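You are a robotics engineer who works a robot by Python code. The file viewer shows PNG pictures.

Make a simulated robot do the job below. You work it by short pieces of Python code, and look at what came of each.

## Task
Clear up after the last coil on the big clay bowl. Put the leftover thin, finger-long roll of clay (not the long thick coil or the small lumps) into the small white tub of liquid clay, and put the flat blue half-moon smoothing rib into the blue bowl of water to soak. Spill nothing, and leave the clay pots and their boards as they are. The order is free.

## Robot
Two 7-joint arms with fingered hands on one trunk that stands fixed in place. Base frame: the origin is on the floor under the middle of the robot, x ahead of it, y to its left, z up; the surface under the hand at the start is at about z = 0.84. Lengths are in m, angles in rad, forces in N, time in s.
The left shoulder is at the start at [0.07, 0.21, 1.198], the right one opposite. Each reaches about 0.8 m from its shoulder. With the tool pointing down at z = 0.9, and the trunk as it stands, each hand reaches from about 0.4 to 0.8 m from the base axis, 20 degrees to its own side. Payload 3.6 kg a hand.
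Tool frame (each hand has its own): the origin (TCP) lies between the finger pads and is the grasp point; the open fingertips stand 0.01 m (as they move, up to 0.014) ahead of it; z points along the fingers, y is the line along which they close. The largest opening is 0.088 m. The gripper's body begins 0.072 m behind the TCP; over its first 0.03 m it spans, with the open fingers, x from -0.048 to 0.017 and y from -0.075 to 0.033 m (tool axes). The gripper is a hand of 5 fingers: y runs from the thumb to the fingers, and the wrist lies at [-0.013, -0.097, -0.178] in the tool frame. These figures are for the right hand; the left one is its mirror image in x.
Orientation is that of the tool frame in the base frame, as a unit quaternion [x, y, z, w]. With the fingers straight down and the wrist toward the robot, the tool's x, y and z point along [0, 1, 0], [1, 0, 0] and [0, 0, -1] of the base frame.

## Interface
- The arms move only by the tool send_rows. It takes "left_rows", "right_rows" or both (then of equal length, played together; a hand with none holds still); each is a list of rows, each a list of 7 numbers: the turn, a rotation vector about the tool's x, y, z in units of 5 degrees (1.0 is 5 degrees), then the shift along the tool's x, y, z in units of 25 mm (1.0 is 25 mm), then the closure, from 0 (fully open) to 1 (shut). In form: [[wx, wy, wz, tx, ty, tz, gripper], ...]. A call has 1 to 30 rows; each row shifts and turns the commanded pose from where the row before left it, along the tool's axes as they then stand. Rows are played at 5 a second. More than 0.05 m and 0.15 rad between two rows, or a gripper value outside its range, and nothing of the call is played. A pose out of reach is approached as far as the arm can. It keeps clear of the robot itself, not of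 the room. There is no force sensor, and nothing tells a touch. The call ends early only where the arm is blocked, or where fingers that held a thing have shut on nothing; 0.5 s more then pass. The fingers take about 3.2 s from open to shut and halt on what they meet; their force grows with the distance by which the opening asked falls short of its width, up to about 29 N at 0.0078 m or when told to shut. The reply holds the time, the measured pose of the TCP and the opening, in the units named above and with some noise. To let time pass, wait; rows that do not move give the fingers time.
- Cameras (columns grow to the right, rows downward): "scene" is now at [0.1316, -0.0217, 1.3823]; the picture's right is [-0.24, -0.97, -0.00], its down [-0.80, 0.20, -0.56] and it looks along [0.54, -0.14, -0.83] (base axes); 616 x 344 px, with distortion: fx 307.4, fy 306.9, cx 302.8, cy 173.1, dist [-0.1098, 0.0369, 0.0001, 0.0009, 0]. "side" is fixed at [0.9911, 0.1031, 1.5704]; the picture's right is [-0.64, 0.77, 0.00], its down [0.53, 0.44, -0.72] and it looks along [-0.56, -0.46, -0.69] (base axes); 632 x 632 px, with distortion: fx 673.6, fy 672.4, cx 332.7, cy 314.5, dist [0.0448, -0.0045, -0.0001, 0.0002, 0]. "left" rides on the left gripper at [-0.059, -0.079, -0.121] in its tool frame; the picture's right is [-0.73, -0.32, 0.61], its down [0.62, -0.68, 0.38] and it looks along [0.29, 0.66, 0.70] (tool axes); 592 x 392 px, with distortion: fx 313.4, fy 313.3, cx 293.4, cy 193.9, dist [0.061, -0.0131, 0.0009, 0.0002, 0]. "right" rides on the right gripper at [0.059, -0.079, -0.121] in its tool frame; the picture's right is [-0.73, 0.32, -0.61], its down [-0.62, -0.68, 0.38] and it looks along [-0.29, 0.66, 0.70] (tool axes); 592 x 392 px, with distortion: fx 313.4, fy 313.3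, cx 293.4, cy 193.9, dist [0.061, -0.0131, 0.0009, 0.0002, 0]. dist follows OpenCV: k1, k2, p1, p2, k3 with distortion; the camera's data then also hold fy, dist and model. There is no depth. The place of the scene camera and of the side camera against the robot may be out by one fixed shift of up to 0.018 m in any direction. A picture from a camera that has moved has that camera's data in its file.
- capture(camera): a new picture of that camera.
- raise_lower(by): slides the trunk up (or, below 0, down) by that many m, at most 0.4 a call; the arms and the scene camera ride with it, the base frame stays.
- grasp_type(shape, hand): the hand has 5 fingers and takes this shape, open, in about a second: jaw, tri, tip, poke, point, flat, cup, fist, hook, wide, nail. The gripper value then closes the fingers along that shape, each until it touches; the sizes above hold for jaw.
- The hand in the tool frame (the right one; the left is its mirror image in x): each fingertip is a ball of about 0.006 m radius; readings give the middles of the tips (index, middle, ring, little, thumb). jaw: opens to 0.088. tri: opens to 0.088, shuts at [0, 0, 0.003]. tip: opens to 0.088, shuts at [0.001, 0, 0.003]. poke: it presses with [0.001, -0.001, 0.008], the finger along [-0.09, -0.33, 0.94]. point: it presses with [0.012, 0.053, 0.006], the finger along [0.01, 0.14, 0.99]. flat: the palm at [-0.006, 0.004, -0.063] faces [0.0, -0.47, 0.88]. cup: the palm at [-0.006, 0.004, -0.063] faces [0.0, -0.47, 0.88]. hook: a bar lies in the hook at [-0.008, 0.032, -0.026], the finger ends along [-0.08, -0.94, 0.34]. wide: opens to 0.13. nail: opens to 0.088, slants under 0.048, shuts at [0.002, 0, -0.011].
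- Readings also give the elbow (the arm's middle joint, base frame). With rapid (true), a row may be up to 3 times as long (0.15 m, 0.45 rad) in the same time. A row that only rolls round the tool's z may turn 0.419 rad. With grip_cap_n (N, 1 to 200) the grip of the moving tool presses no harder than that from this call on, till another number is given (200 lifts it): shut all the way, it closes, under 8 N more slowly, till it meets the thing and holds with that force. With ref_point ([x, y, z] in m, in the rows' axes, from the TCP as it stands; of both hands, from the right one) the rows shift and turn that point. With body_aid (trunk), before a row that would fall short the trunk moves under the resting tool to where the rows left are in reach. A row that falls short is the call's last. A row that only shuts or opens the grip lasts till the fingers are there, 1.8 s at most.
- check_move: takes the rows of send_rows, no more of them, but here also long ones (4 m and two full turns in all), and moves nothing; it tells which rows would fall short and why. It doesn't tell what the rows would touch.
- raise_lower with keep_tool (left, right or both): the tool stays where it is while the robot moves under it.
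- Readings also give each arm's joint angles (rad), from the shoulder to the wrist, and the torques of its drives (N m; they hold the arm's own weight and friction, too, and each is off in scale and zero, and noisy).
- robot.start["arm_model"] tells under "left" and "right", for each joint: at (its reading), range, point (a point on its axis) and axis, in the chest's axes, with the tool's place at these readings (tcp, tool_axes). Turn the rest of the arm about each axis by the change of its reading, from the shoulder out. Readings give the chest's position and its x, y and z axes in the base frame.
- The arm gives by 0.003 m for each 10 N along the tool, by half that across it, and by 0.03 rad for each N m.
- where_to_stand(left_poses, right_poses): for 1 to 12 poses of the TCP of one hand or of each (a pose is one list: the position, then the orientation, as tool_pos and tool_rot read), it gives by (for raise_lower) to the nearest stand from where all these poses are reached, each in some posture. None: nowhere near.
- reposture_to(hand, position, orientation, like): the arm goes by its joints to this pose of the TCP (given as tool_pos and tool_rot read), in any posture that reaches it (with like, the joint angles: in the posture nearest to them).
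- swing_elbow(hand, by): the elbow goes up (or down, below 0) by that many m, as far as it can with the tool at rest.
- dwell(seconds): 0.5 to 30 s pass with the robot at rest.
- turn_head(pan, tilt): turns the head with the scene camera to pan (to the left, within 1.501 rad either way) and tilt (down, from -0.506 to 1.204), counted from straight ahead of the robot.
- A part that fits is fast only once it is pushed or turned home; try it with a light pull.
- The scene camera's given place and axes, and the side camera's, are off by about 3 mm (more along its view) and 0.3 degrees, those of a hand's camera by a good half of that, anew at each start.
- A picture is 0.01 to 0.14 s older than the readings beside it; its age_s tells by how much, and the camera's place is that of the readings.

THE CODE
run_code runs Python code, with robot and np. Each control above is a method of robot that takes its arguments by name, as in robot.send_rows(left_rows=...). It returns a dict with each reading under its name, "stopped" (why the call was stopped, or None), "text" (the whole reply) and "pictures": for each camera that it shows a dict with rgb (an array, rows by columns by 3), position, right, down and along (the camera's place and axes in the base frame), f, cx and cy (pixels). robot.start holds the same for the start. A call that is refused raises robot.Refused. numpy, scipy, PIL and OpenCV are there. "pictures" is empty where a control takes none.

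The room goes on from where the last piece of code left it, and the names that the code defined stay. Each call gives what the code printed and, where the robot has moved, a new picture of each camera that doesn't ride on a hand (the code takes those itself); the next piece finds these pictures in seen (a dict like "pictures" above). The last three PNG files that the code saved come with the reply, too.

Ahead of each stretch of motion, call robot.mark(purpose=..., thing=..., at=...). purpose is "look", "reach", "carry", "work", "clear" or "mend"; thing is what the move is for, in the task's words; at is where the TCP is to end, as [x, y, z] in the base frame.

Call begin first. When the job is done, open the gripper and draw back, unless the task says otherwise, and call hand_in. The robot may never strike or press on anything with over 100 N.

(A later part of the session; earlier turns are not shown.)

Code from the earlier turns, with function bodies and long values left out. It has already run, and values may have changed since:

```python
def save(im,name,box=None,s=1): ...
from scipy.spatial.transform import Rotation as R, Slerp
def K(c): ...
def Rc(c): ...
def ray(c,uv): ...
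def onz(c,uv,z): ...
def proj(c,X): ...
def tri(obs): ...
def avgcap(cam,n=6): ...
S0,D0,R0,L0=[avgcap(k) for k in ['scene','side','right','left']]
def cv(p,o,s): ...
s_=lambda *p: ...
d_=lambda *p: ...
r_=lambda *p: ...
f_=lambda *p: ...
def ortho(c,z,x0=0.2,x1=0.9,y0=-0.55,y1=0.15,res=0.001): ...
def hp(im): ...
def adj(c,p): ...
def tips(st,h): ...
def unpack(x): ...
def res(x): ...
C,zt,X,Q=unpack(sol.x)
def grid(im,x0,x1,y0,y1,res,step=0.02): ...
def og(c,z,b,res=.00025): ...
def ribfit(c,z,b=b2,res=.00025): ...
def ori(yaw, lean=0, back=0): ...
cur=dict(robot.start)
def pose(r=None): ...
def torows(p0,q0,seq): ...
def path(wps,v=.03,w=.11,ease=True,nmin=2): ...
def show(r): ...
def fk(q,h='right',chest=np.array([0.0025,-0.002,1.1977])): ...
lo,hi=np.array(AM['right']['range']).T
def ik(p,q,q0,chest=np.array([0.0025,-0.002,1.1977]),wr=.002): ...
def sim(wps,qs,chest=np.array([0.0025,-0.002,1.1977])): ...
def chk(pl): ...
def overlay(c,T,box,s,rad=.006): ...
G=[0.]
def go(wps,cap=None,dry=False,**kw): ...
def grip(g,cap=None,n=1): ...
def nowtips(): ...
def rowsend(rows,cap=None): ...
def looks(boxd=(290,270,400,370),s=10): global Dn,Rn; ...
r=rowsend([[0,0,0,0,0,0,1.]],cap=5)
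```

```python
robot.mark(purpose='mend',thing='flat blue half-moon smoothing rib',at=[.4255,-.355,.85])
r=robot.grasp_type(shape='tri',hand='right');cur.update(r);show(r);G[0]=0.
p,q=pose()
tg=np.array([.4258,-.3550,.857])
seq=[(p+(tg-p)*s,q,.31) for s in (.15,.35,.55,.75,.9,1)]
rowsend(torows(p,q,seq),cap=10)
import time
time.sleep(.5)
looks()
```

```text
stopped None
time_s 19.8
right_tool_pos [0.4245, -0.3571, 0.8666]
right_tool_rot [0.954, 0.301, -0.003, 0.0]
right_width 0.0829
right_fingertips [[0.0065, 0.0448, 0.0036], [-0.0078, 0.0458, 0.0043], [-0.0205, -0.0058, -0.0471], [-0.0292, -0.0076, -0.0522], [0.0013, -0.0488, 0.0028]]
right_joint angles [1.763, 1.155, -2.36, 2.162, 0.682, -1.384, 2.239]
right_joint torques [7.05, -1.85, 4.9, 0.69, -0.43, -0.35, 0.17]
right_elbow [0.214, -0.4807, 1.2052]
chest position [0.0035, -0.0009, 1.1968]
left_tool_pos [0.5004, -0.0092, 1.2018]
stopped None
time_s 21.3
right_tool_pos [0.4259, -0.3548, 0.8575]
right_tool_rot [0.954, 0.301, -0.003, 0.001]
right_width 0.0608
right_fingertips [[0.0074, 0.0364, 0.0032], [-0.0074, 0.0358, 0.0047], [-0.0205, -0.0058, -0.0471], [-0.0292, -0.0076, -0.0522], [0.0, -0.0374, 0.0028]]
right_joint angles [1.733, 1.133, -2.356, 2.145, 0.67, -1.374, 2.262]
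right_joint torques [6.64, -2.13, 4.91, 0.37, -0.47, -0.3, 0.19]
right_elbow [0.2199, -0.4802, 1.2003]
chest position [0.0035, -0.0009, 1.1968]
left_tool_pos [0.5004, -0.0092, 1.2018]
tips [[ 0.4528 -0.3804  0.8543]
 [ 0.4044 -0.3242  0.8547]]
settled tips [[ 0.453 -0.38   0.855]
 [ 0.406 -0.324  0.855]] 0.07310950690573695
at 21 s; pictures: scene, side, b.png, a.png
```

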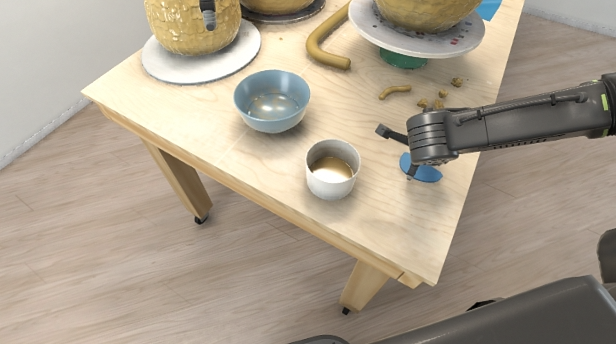

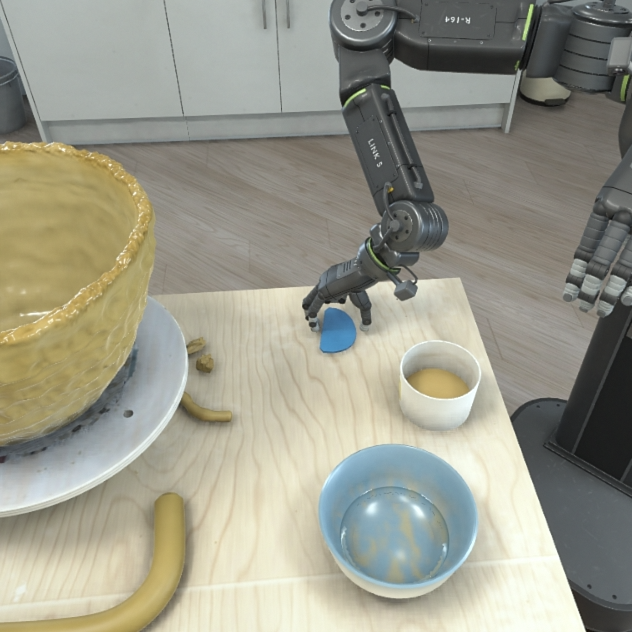

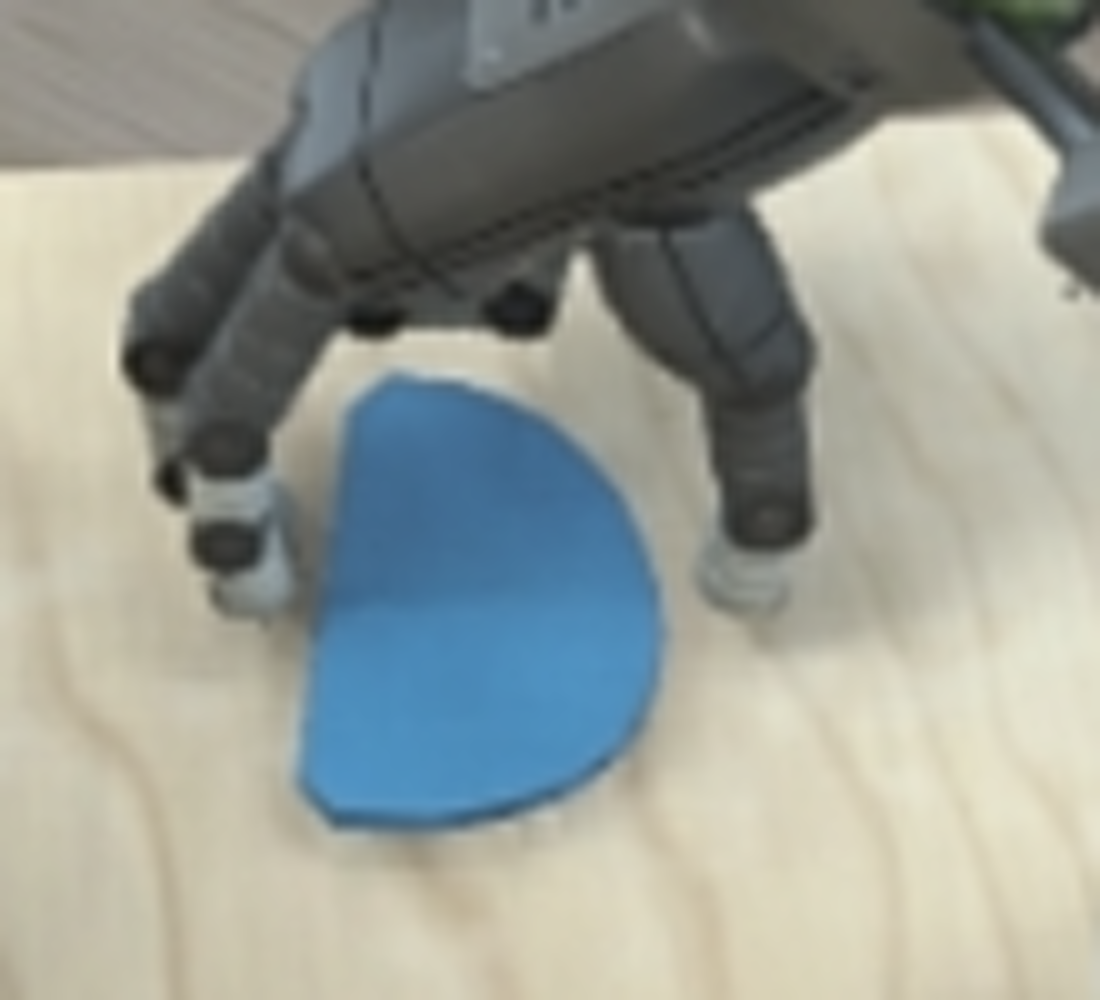

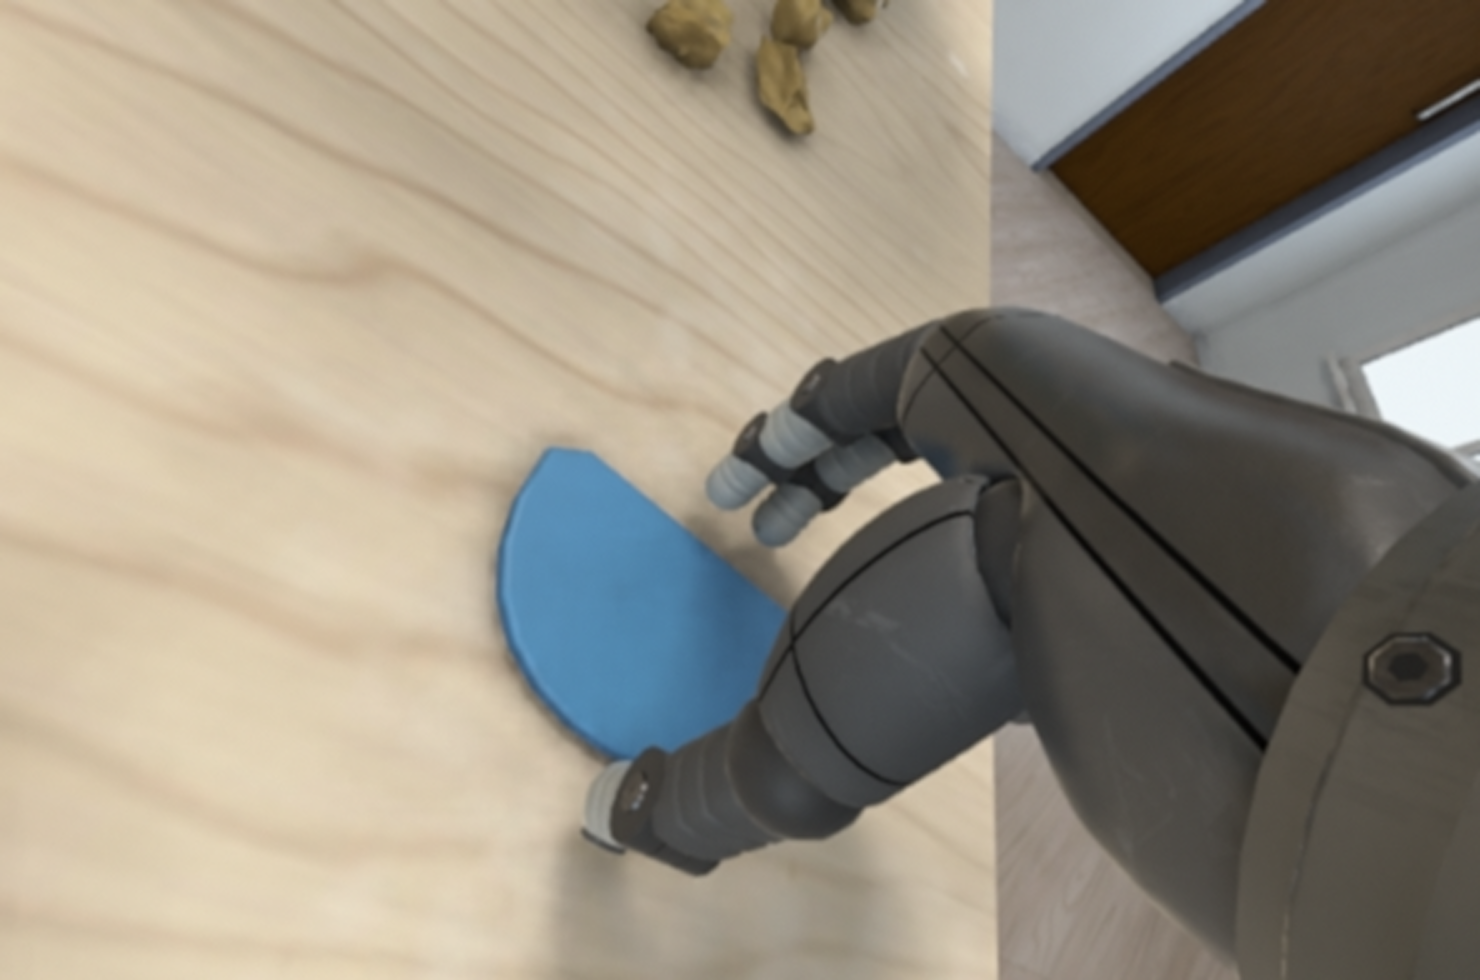

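```python
robot.mark(purpose='reach',thing='flat blue half-moon smoothing rib',at=[.4259,-.3550,.8505])
print(ribfit(Dn,.845))
p,q=pose()
q2=ori(-55,4.5,0);tg=np.array([.4260,-.3551,.8508])
sl=Slerp([0,1],R.concatenate([q,q2]))
seq=[(p+(tg-p)*s,sl(u),.35) for s,u in ((.35,.6),(.75,1),(1,1))]
rowsend(torows(p,q,seq));print(tips(cur,'right')[:2]);print(nowtips())
looks()
```

```text
{'cen': array([ 0.4264, -0.3579]), 'mid': array([ 0.4232, -0.3564]), 'ang': np.float64(-55.75), 'w': np.float64(0.053034356077054756), 'l': np.float64(0.09781138357664587)}
stopped None
time_s 22.1
right_tool_pos [0.4269, -0.3533, 0.8511]
right_tool_rot [0.953, 0.302, -0.036, 0.011]
right_width 0.0578
right_fingertips [[0.0071, 0.0351, 0.0023], [-0.0067, 0.034, 0.0039], [-0.0205, -0.0058, -0.0471], [-0.0292, -0.0076, -0.0522], [-0.0006, -0.0348, 0.003]]
right_joint angles [1.714, 1.077, -2.351, 2.101, 0.724, -1.398, 2.236]
right_joint torques [7.01, -1.86, 4.72, 0.46, -0.44, -0.37, 0.18]
right_elbow [0.2339, -0.4694, 1.2024]
chest position [0.0037, -0.0008, 1.1967]
left_tool_pos [0.5005, -0.0091, 1.2017]
tips [[ 0.4528 -0.378   0.8482]
 [ 0.4062 -0.3253  0.8482]]
[[ 0.4528 -0.378   0.8482]
 [ 0.4408 -0.3851  0.8477]]
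[[ 0.453 -0.379  0.847]
 [ 0.441 -0.388  0.848]
 [ 0.409 -0.36   0.899]
 [ 0.402 -0.364  0.905]
 [ 0.407 -0.326  0.848]]
settled tips [[ 0.453 -0.379  0.847]
 [ 0.407 -0.326  0.848]] 0.07018546858146638
at 22 s; pictures: scene, side, b.png, a.png
```

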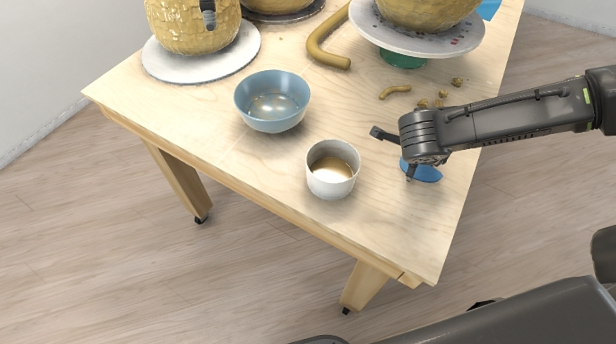

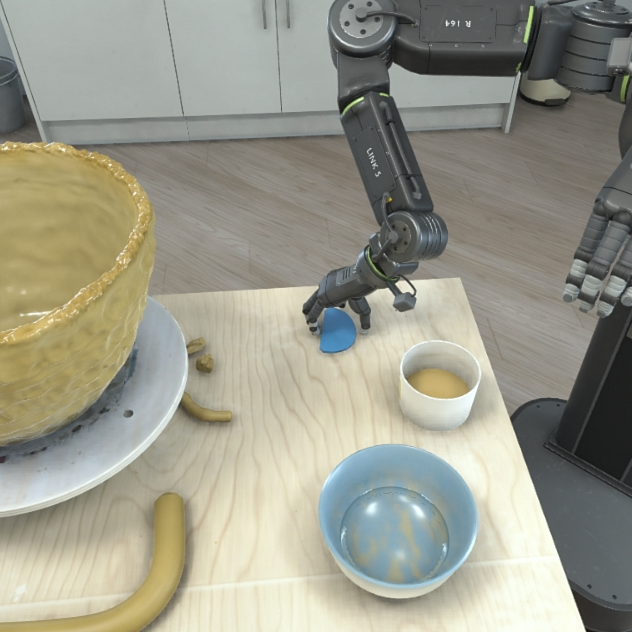

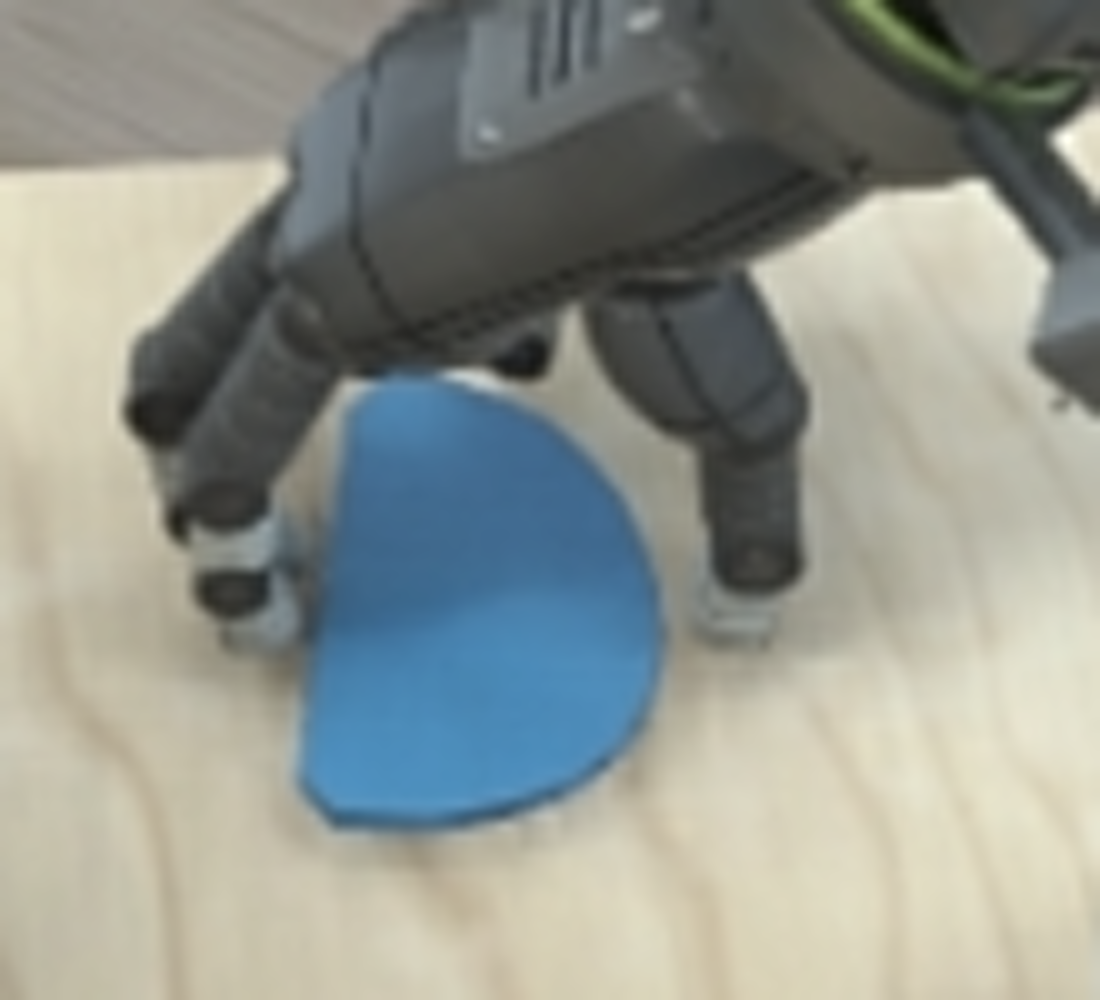

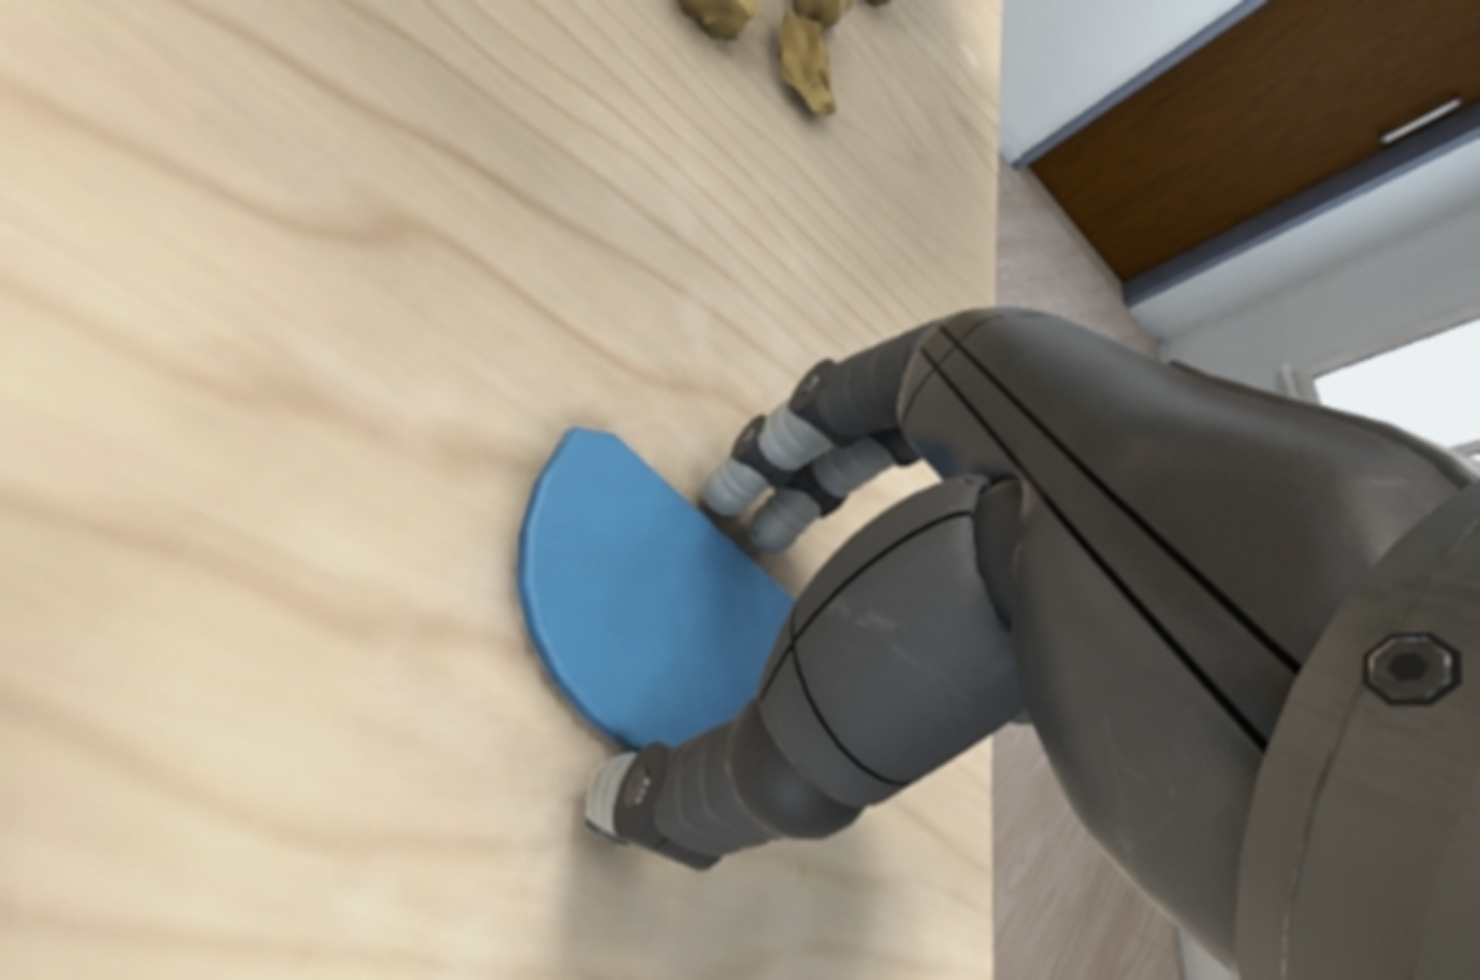

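```python
def shift(dw,g=None,n=1):
    p,q=pose();t=q.inv().apply(dw)/.025/n
    return [[0,0,0,*map(float,t),G[0] if g is None else g]]*n
r=rowsend(shift([-.0006,-.0015,-.0016]))
tq=r['right_joint torques']
if tq[0]+tq[2]>11.0: r=rowsend(shift([0,0,-.001]))
print(tips(cur,'right')[:2])
looks()
```

```text
stopped None
time_s 22.7
right_tool_pos [0.4263, -0.356, 0.8502]
right_tool_rot [0.953, 0.302, -0.034, 0.011]
right_width 0.0576
right_fingertips [[0.0065, 0.0344, 0.0025], [-0.0067, 0.034, 0.0039], [-0.0205, -0.0058, -0.0471], [-0.0292, -0.0076, -0.0522], [-0.0006, -0.0348, 0.003]]
right_joint angles [1.71, 1.079, -2.353, 2.098, 0.717, -1.395, 2.236]
right_joint torques [5.99, 0.02, 3.63, 0.26, -0.07, -0.36, 0.15]
right_elbow [0.2367, -0.4698, 1.2029]
chest position [0.0028, -0.0008, 1.1973]
left_tool_pos [0.5001, -0.0086, 1.2019]
tips [[ 0.4513 -0.3805  0.8473]
 [ 0.4056 -0.328   0.8472]]
[[ 0.4513 -0.3805  0.8473]
 [ 0.4402 -0.3878  0.8468]]
settled tips [[ 0.451 -0.38   0.846]
 [ 0.406 -0.328  0.846]] 0.06876772498781676
at 23 s; pictures: scene, side, b.png, a.png
```

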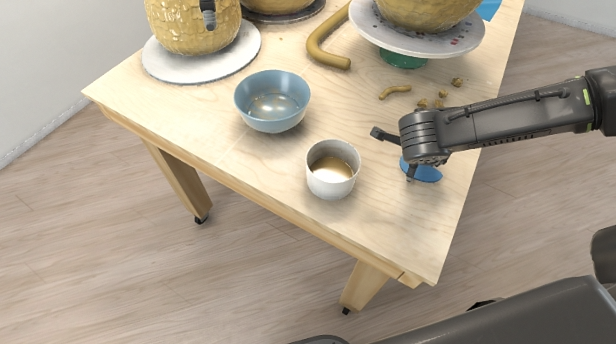

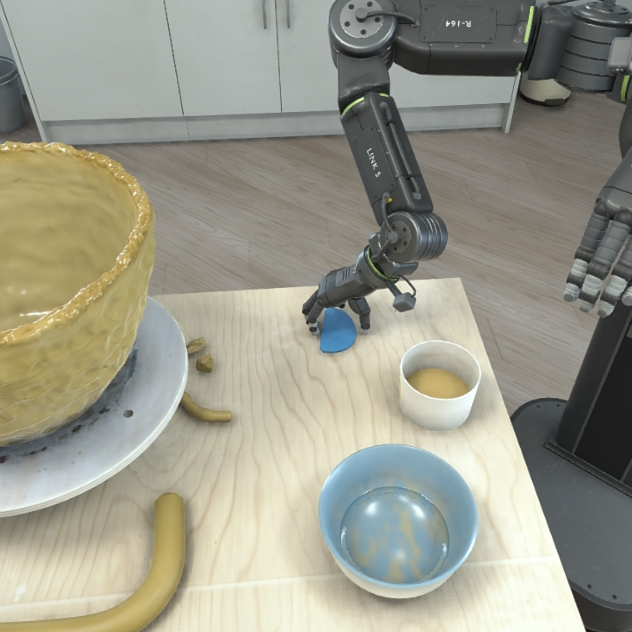

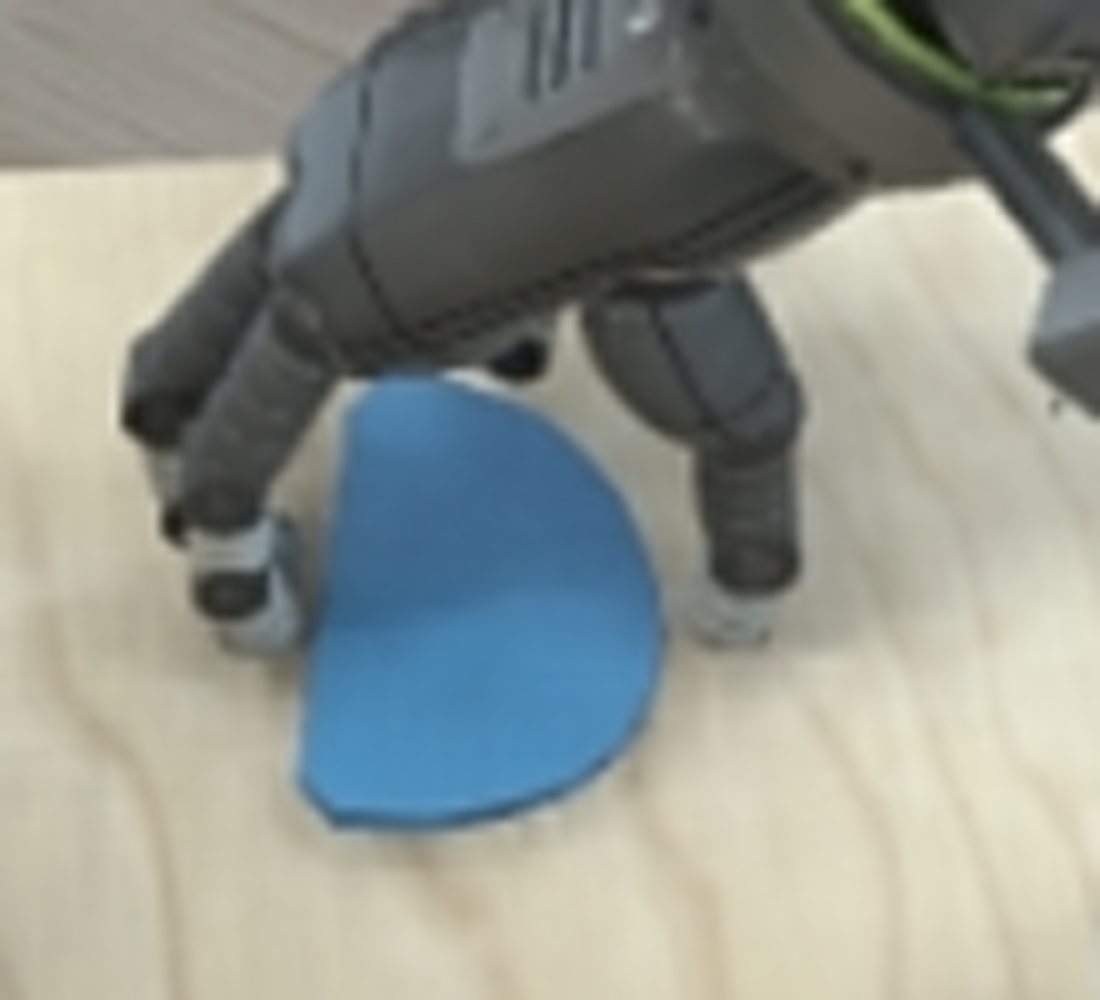

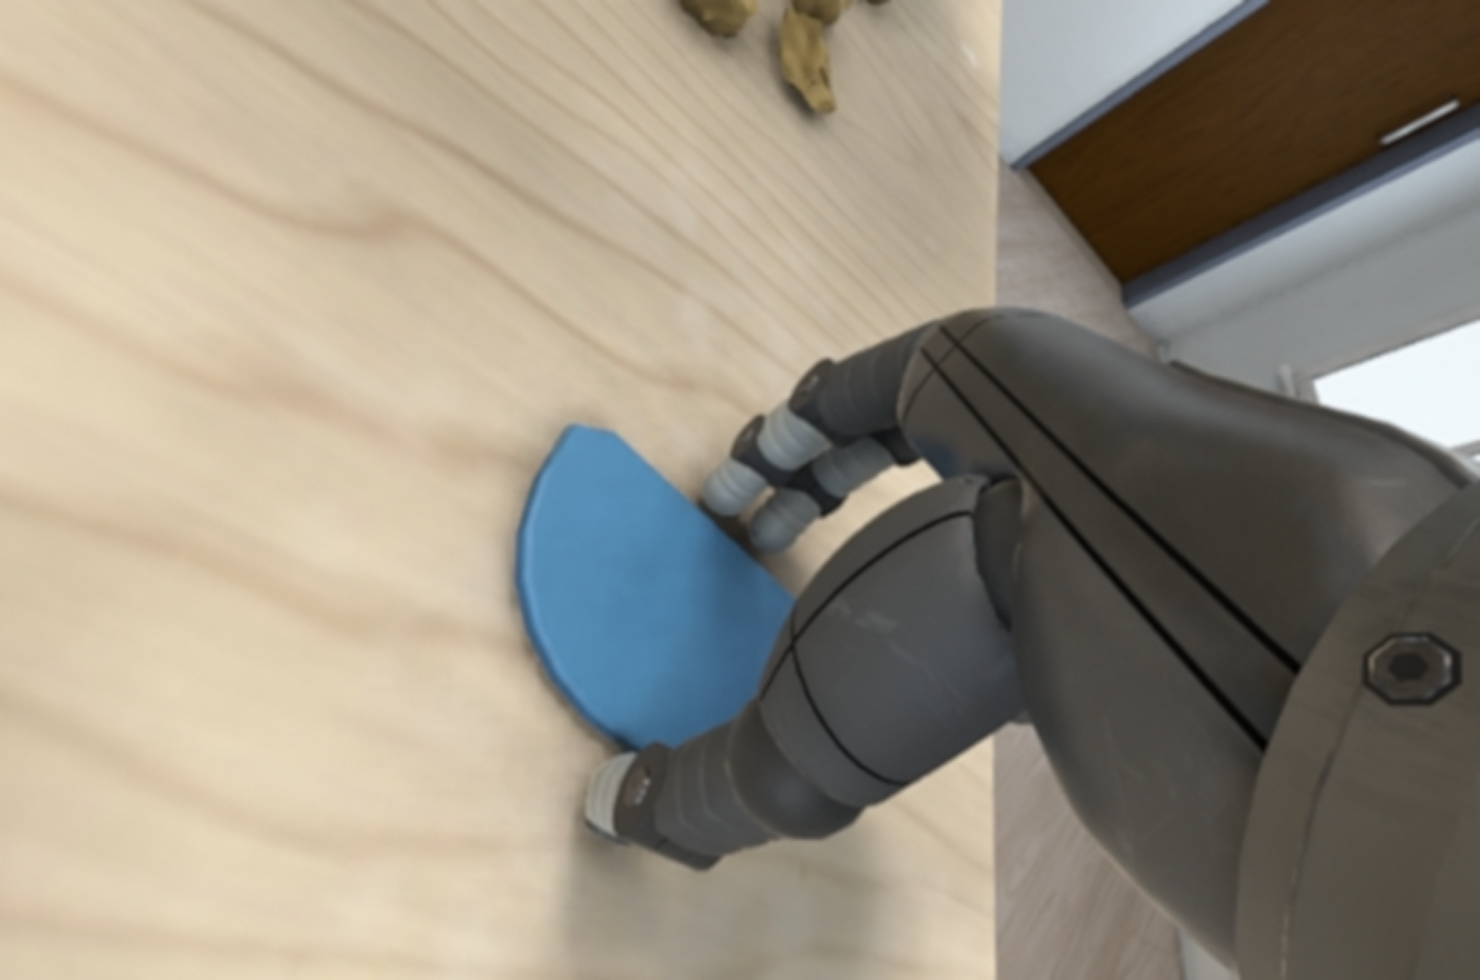

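```python
r=rowsend([[0,0,0,0,0,0,1.]]*3,cap=6)
print(tips(cur,'right')[:2])
looks()
```

```text
stopped None
time_s 24.7
right_tool_pos [0.427, -0.355, 0.8524]
right_tool_rot [0.953, 0.302, -0.036, 0.012]
right_width 0.0473
right_fingertips [[0.0082, 0.0294, 0.0038], [-0.007, 0.0276, 0.0037], [-0.0211, -0.0058, -0.0505], [-0.03, -0.0066, -0.0561], [-0.0006, -0.0306, 0.0031]]
right_joint angles [1.712, 1.08, -2.353, 2.098, 0.719, -1.396, 2.234]
right_joint torques [5.78, -1.03, 3.32, 0.9, 0.32, 0.06, 0.11]
right_elbow [0.2367, -0.4698, 1.2029]
chest position [0.0026, -0.0012, 1.1973]
left_tool_pos [0.5001, -0.009, 1.2019]
tips [[ 0.4504 -0.3745  0.848 ]
 [ 0.4087 -0.3305  0.8493]]
[[ 0.4504 -0.3745  0.848 ]
 [ 0.437  -0.3817  0.8493]]
settled tips [[ 0.449 -0.376  0.845]
 [ 0.408 -0.331  0.846]] 0.0608851377595551
at 25 s; pictures: scene, side, b.png, a.png
```

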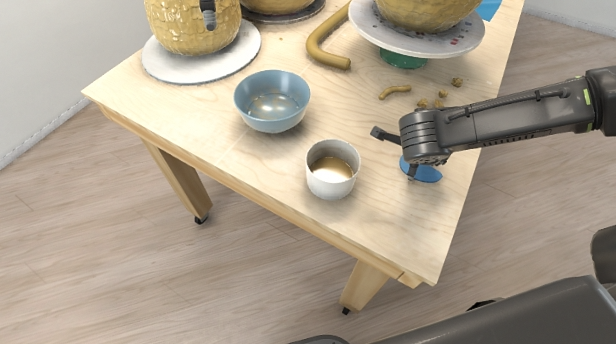

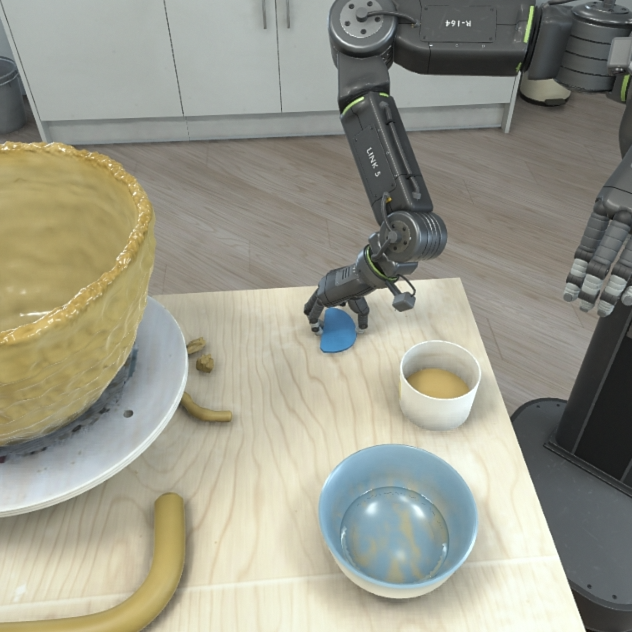

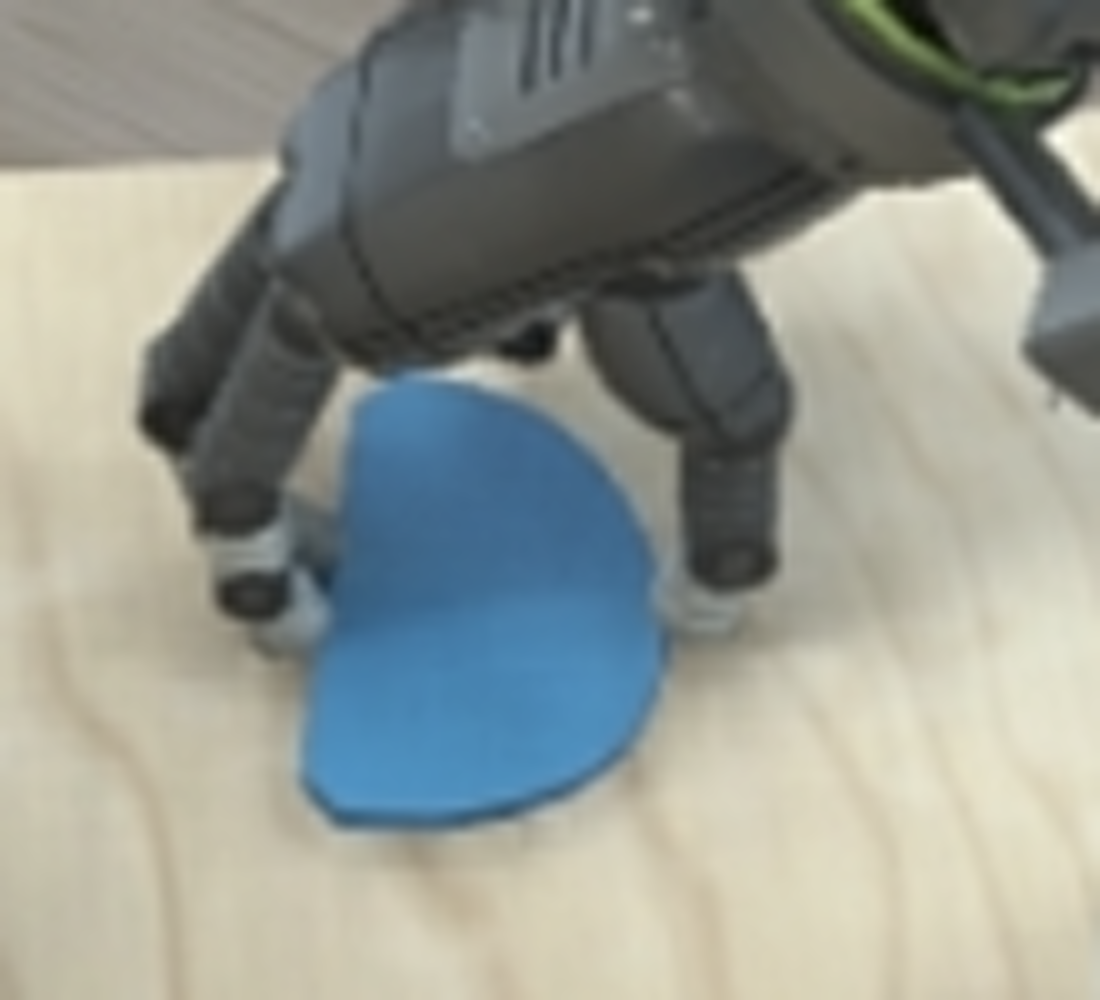

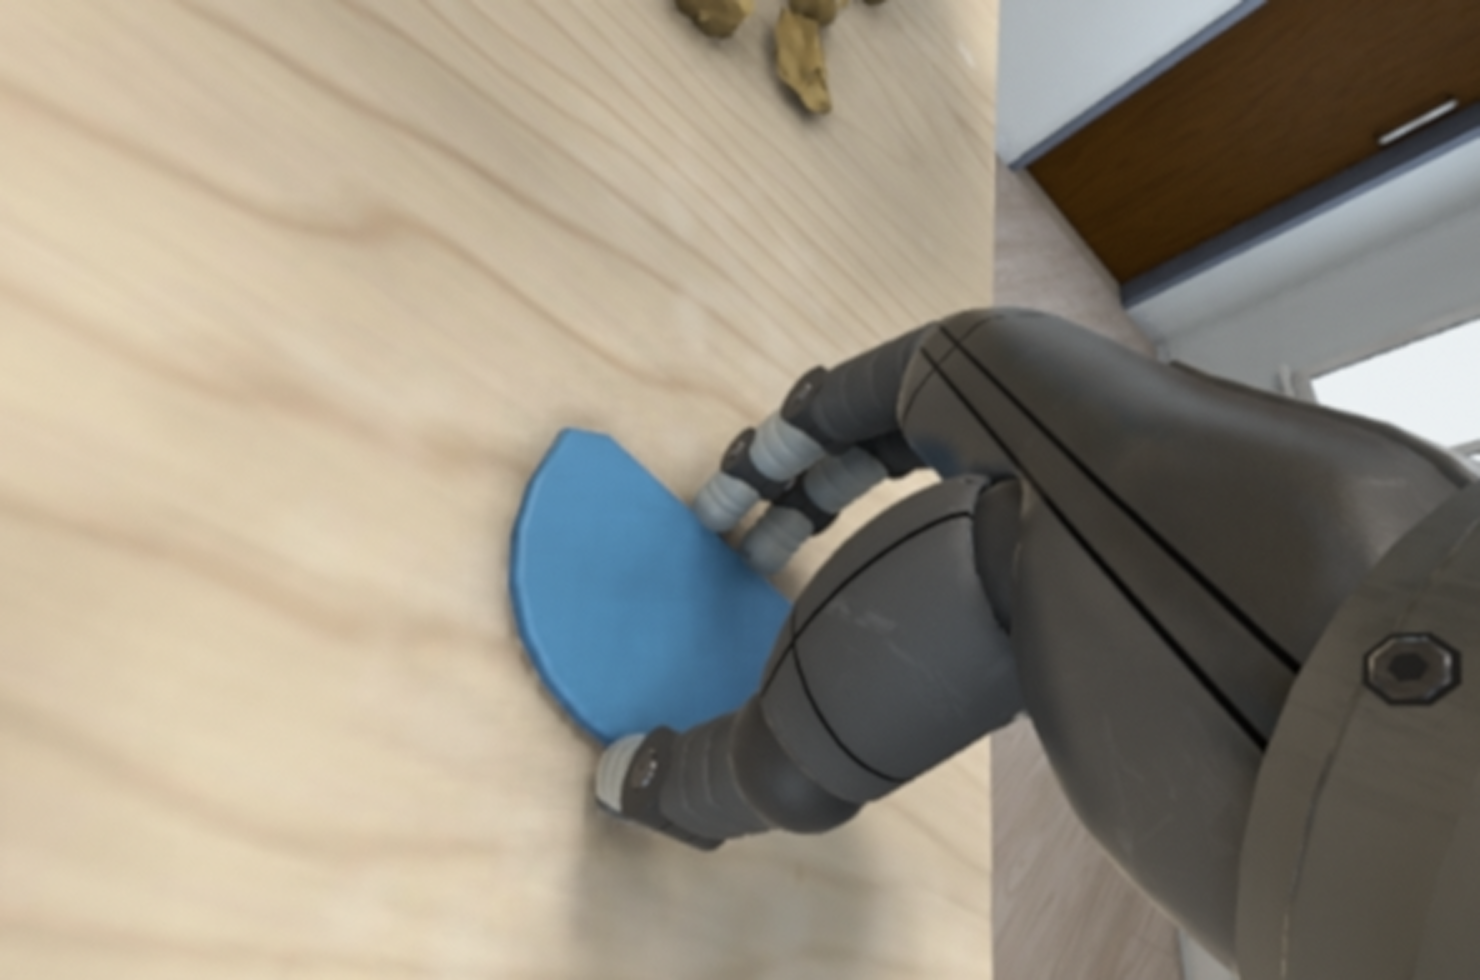

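```python
robot.mark(purpose='carry',thing='flat blue half-moon smoothing rib',at=[.65,-.09,.87])
rows=sum([shift([0,0,d]) for d in (.002,.002,.003,.004,.005)],[])
r=rowsend(rows)
looks()
```

```text
stopped stopped in row 5 (right hand): the held thing left the tool; the commanded pose is now the measured one
time_s 26.2
right_tool_pos [0.4258, -0.3551, 0.8658]
right_tool_rot [0.953, 0.301, -0.035, 0.011]
right_width 0.0212
right_fingertips [[0.0072, 0.0162, 0.0039], [-0.0082, 0.0156, 0.0025], [-0.0214, -0.0056, -0.0465], [-0.0314, -0.0073, -0.0525], [-0.0008, -0.0179, 0.0042]]
right_joint angles [1.775, 1.094, -2.377, 2.129, 0.749, -1.41, 2.218]
right_joint torques [7.49, -2.46, 4.75, 0.53, -0.31, -0.32, 0.19]
right_elbow [0.2312, -0.4732, 1.2092]
chest position [0.003, -0.0013, 1.1971]
left_tool_pos [0.5003, -0.009, 1.2019]
tips [[ 0.4407 -0.3644  0.8614]
 [ 0.4146 -0.3411  0.8617]]
settled tips [[ 0.437 -0.358  0.86 ]
 [ 0.419 -0.347  0.862]] 0.021189620100417108
at 27 s; pictures: scene, side, b.png, a.png
```

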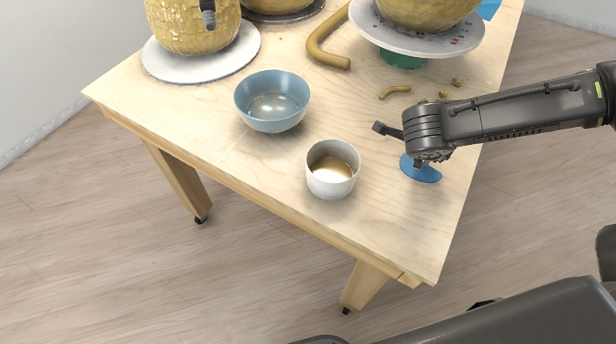

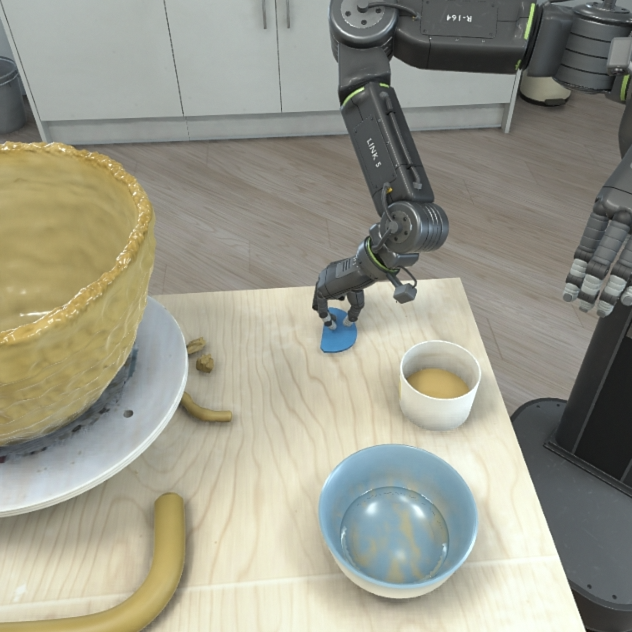

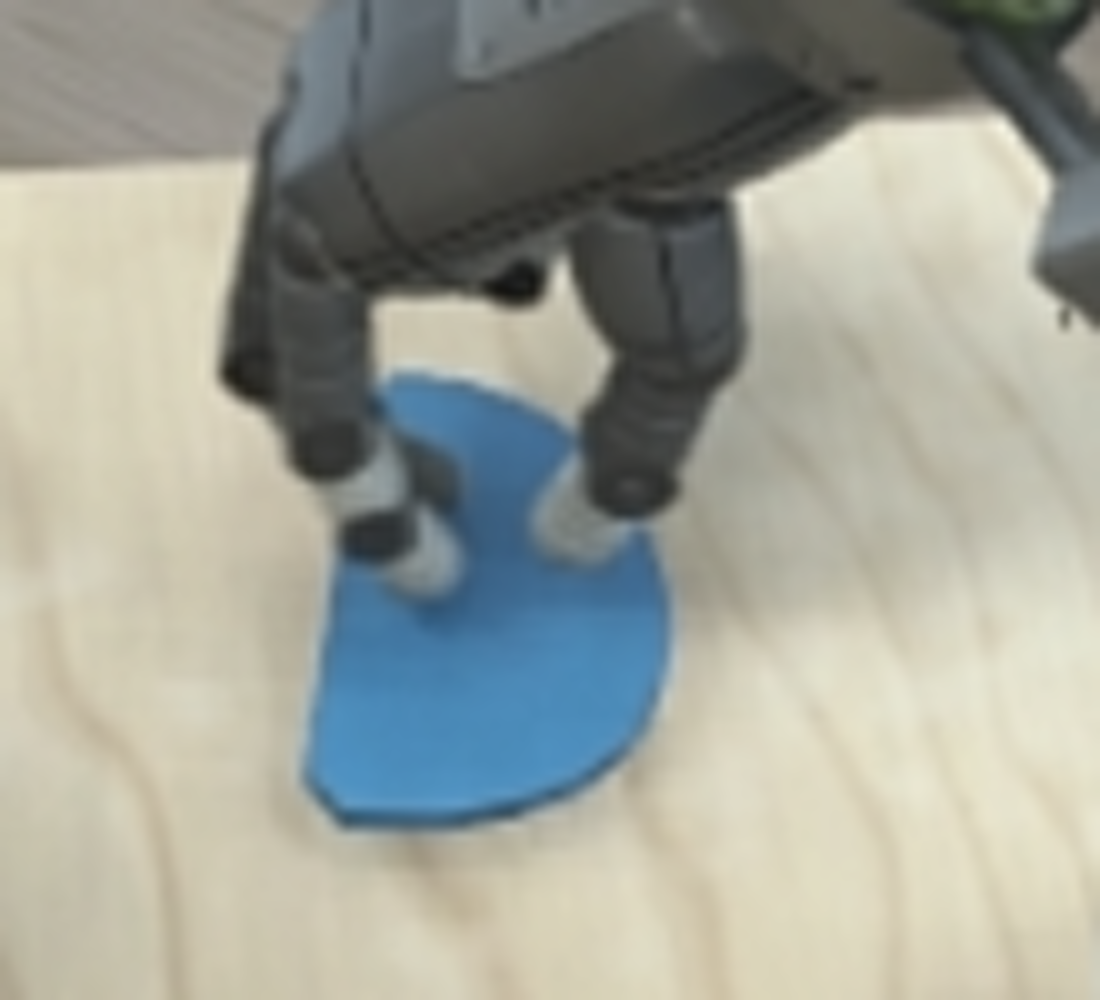

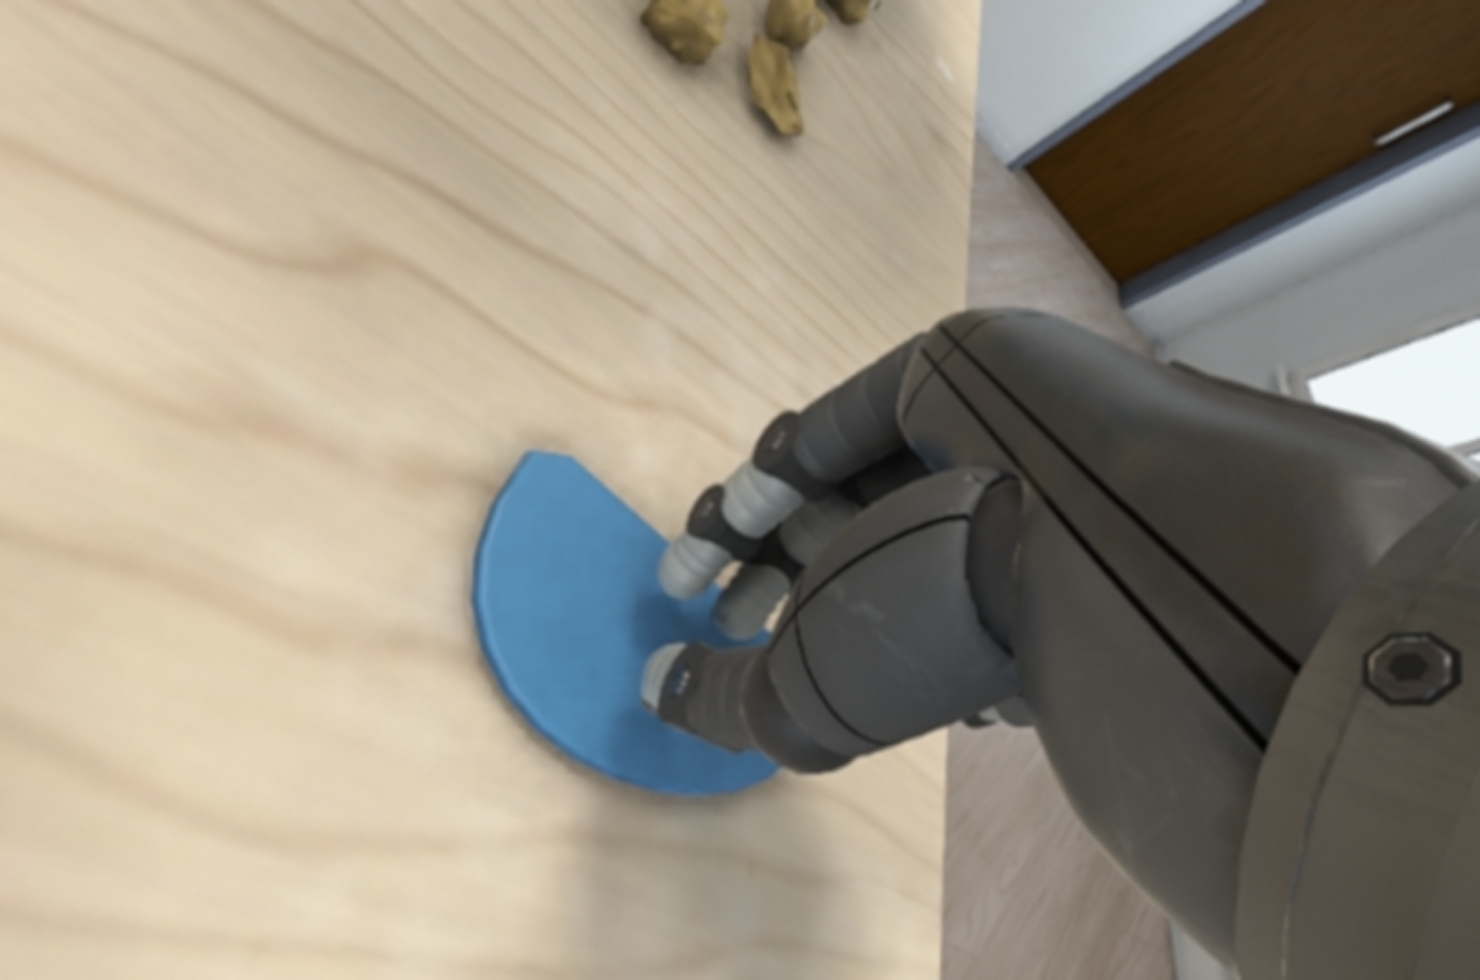

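```python
# table edge in side camera
g=D0['rgb'].astype(float).mean(2)
pts=[]
for u in range(200,455,6):
    v0=int(295-(u-150)*(295-277.5)/310);col=g[v0-6:v0+7,u];d=np.diff(col);i=d.argmax();w=np.clip(d[i-1:i+2],0,None)
    pts.append((u,v0-6+.5+(w*np.arange(i-1,i+2)).sum()/w.sum()))
E=onz(C['D'],pts,.841)[:,:2];e0=E.mean(0);et=np.linalg.svd(E-e0)[2][0];et*=np.sign(et[0]);en=np.array([-et[1],et[0]])
print('edge',e0,et,en,np.abs((E-e0)@en).max())
print('hand cam',(onz(Rn,[f_(980,20),f_(967,290),f_(945,760),f_(935,970)],.841)[:,:2]-e0)@en)
print('R0',(onz(R0,[f_(80,977),f_(600,783)],.841)[:,:2]-e0)@en)
rf=ribfit(Dn,.845);print(rf,(np.array([.4268,-.3570])-e0)@en)
qs=np.array(cur['right_joint angles'])
rng=np.random.default_rng(0)
def iks(p,o,n=25,chest=np.array([0.0025,-0.002,1.1977])):
    out=[]
    for i in range(n):
        s=lo+(hi-lo)*rng.random(7);s[1]=rng.uniform(0,1.4)
        q,e=ik(np.array(p),o,s,chest,wr=.0005)
        if e<.001 and q[1]<1.57: out.append((np.minimum(q-lo,hi-q).min(),q))
    return sorted(out,key=lambda a:-a[0])
for yaw in (0,20,35):
    for back in (60,75,90):
        o=iks([.328,-.43,.843],ori(yaw,0,back),12)
        print(yaw,back,len(o),(round(o[0][0],2),o[0][1].round(2),fk(o[0][1])[2][3].round(2)) if o else '')
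```

```text
edge [ 0.3523 -0.4406] [ 0.7064 -0.7078] [0.7078 0.7064] 0.000434516014046447
hand cam [0.0036 0.0007 0.0011 0.0023]
R0 [0.0025 0.0057]
{'cen': array([ 0.4289, -0.3533]), 'mid': array([ 0.4222, -0.3551]), 'ang': np.float64(-56.75), 'w': np.float64(0.052741400121825155), 'l': np.float64(0.09788838309147985)} 0.11177551961337683
0 60 9 (np.float64(0.52), array([-0.62,  0.12,  0.68,  1.77, -0.64,  0.73,  1.08]), array([-0.09, -0.26,  0.94]))
0 75 8 (np.float64(0.37), array([-0.48,  0.07,  0.72,  1.55, -0.46,  1.04,  0.86]), array([-0.05, -0.25,  0.92]))
0 90 8 (np.float64(0.09), array([-0.46,  0.27,  0.43,  1.28,  0.03,  1.33,  0.5 ]), array([-0.04, -0.3 ,  0.92]))
20 60 10 (np.float64(0.29), array([-0.86,  0.85,  0.22,  1.56,  0.3 ,  0.96,  0.51]), array([-0.06, -0.44,  1.05]))
20 75 7 (np.float64(0.0), array([-0.34,  0.19,  0.83,  1.33,  2.43, -1.41, -1.98]), array([-0.01, -0.29,  0.91]))
20 90 0 
35 60 7 (np.float64(0.22), array([-0.72,  0.93,  0.15,  1.36,  0.09,  1.2 ,  0.74]), array([-0.03, -0.46,  1.04]))
35 75 0 
35 90 0
at 27 s; pictures: none, as the robot has not moved
```

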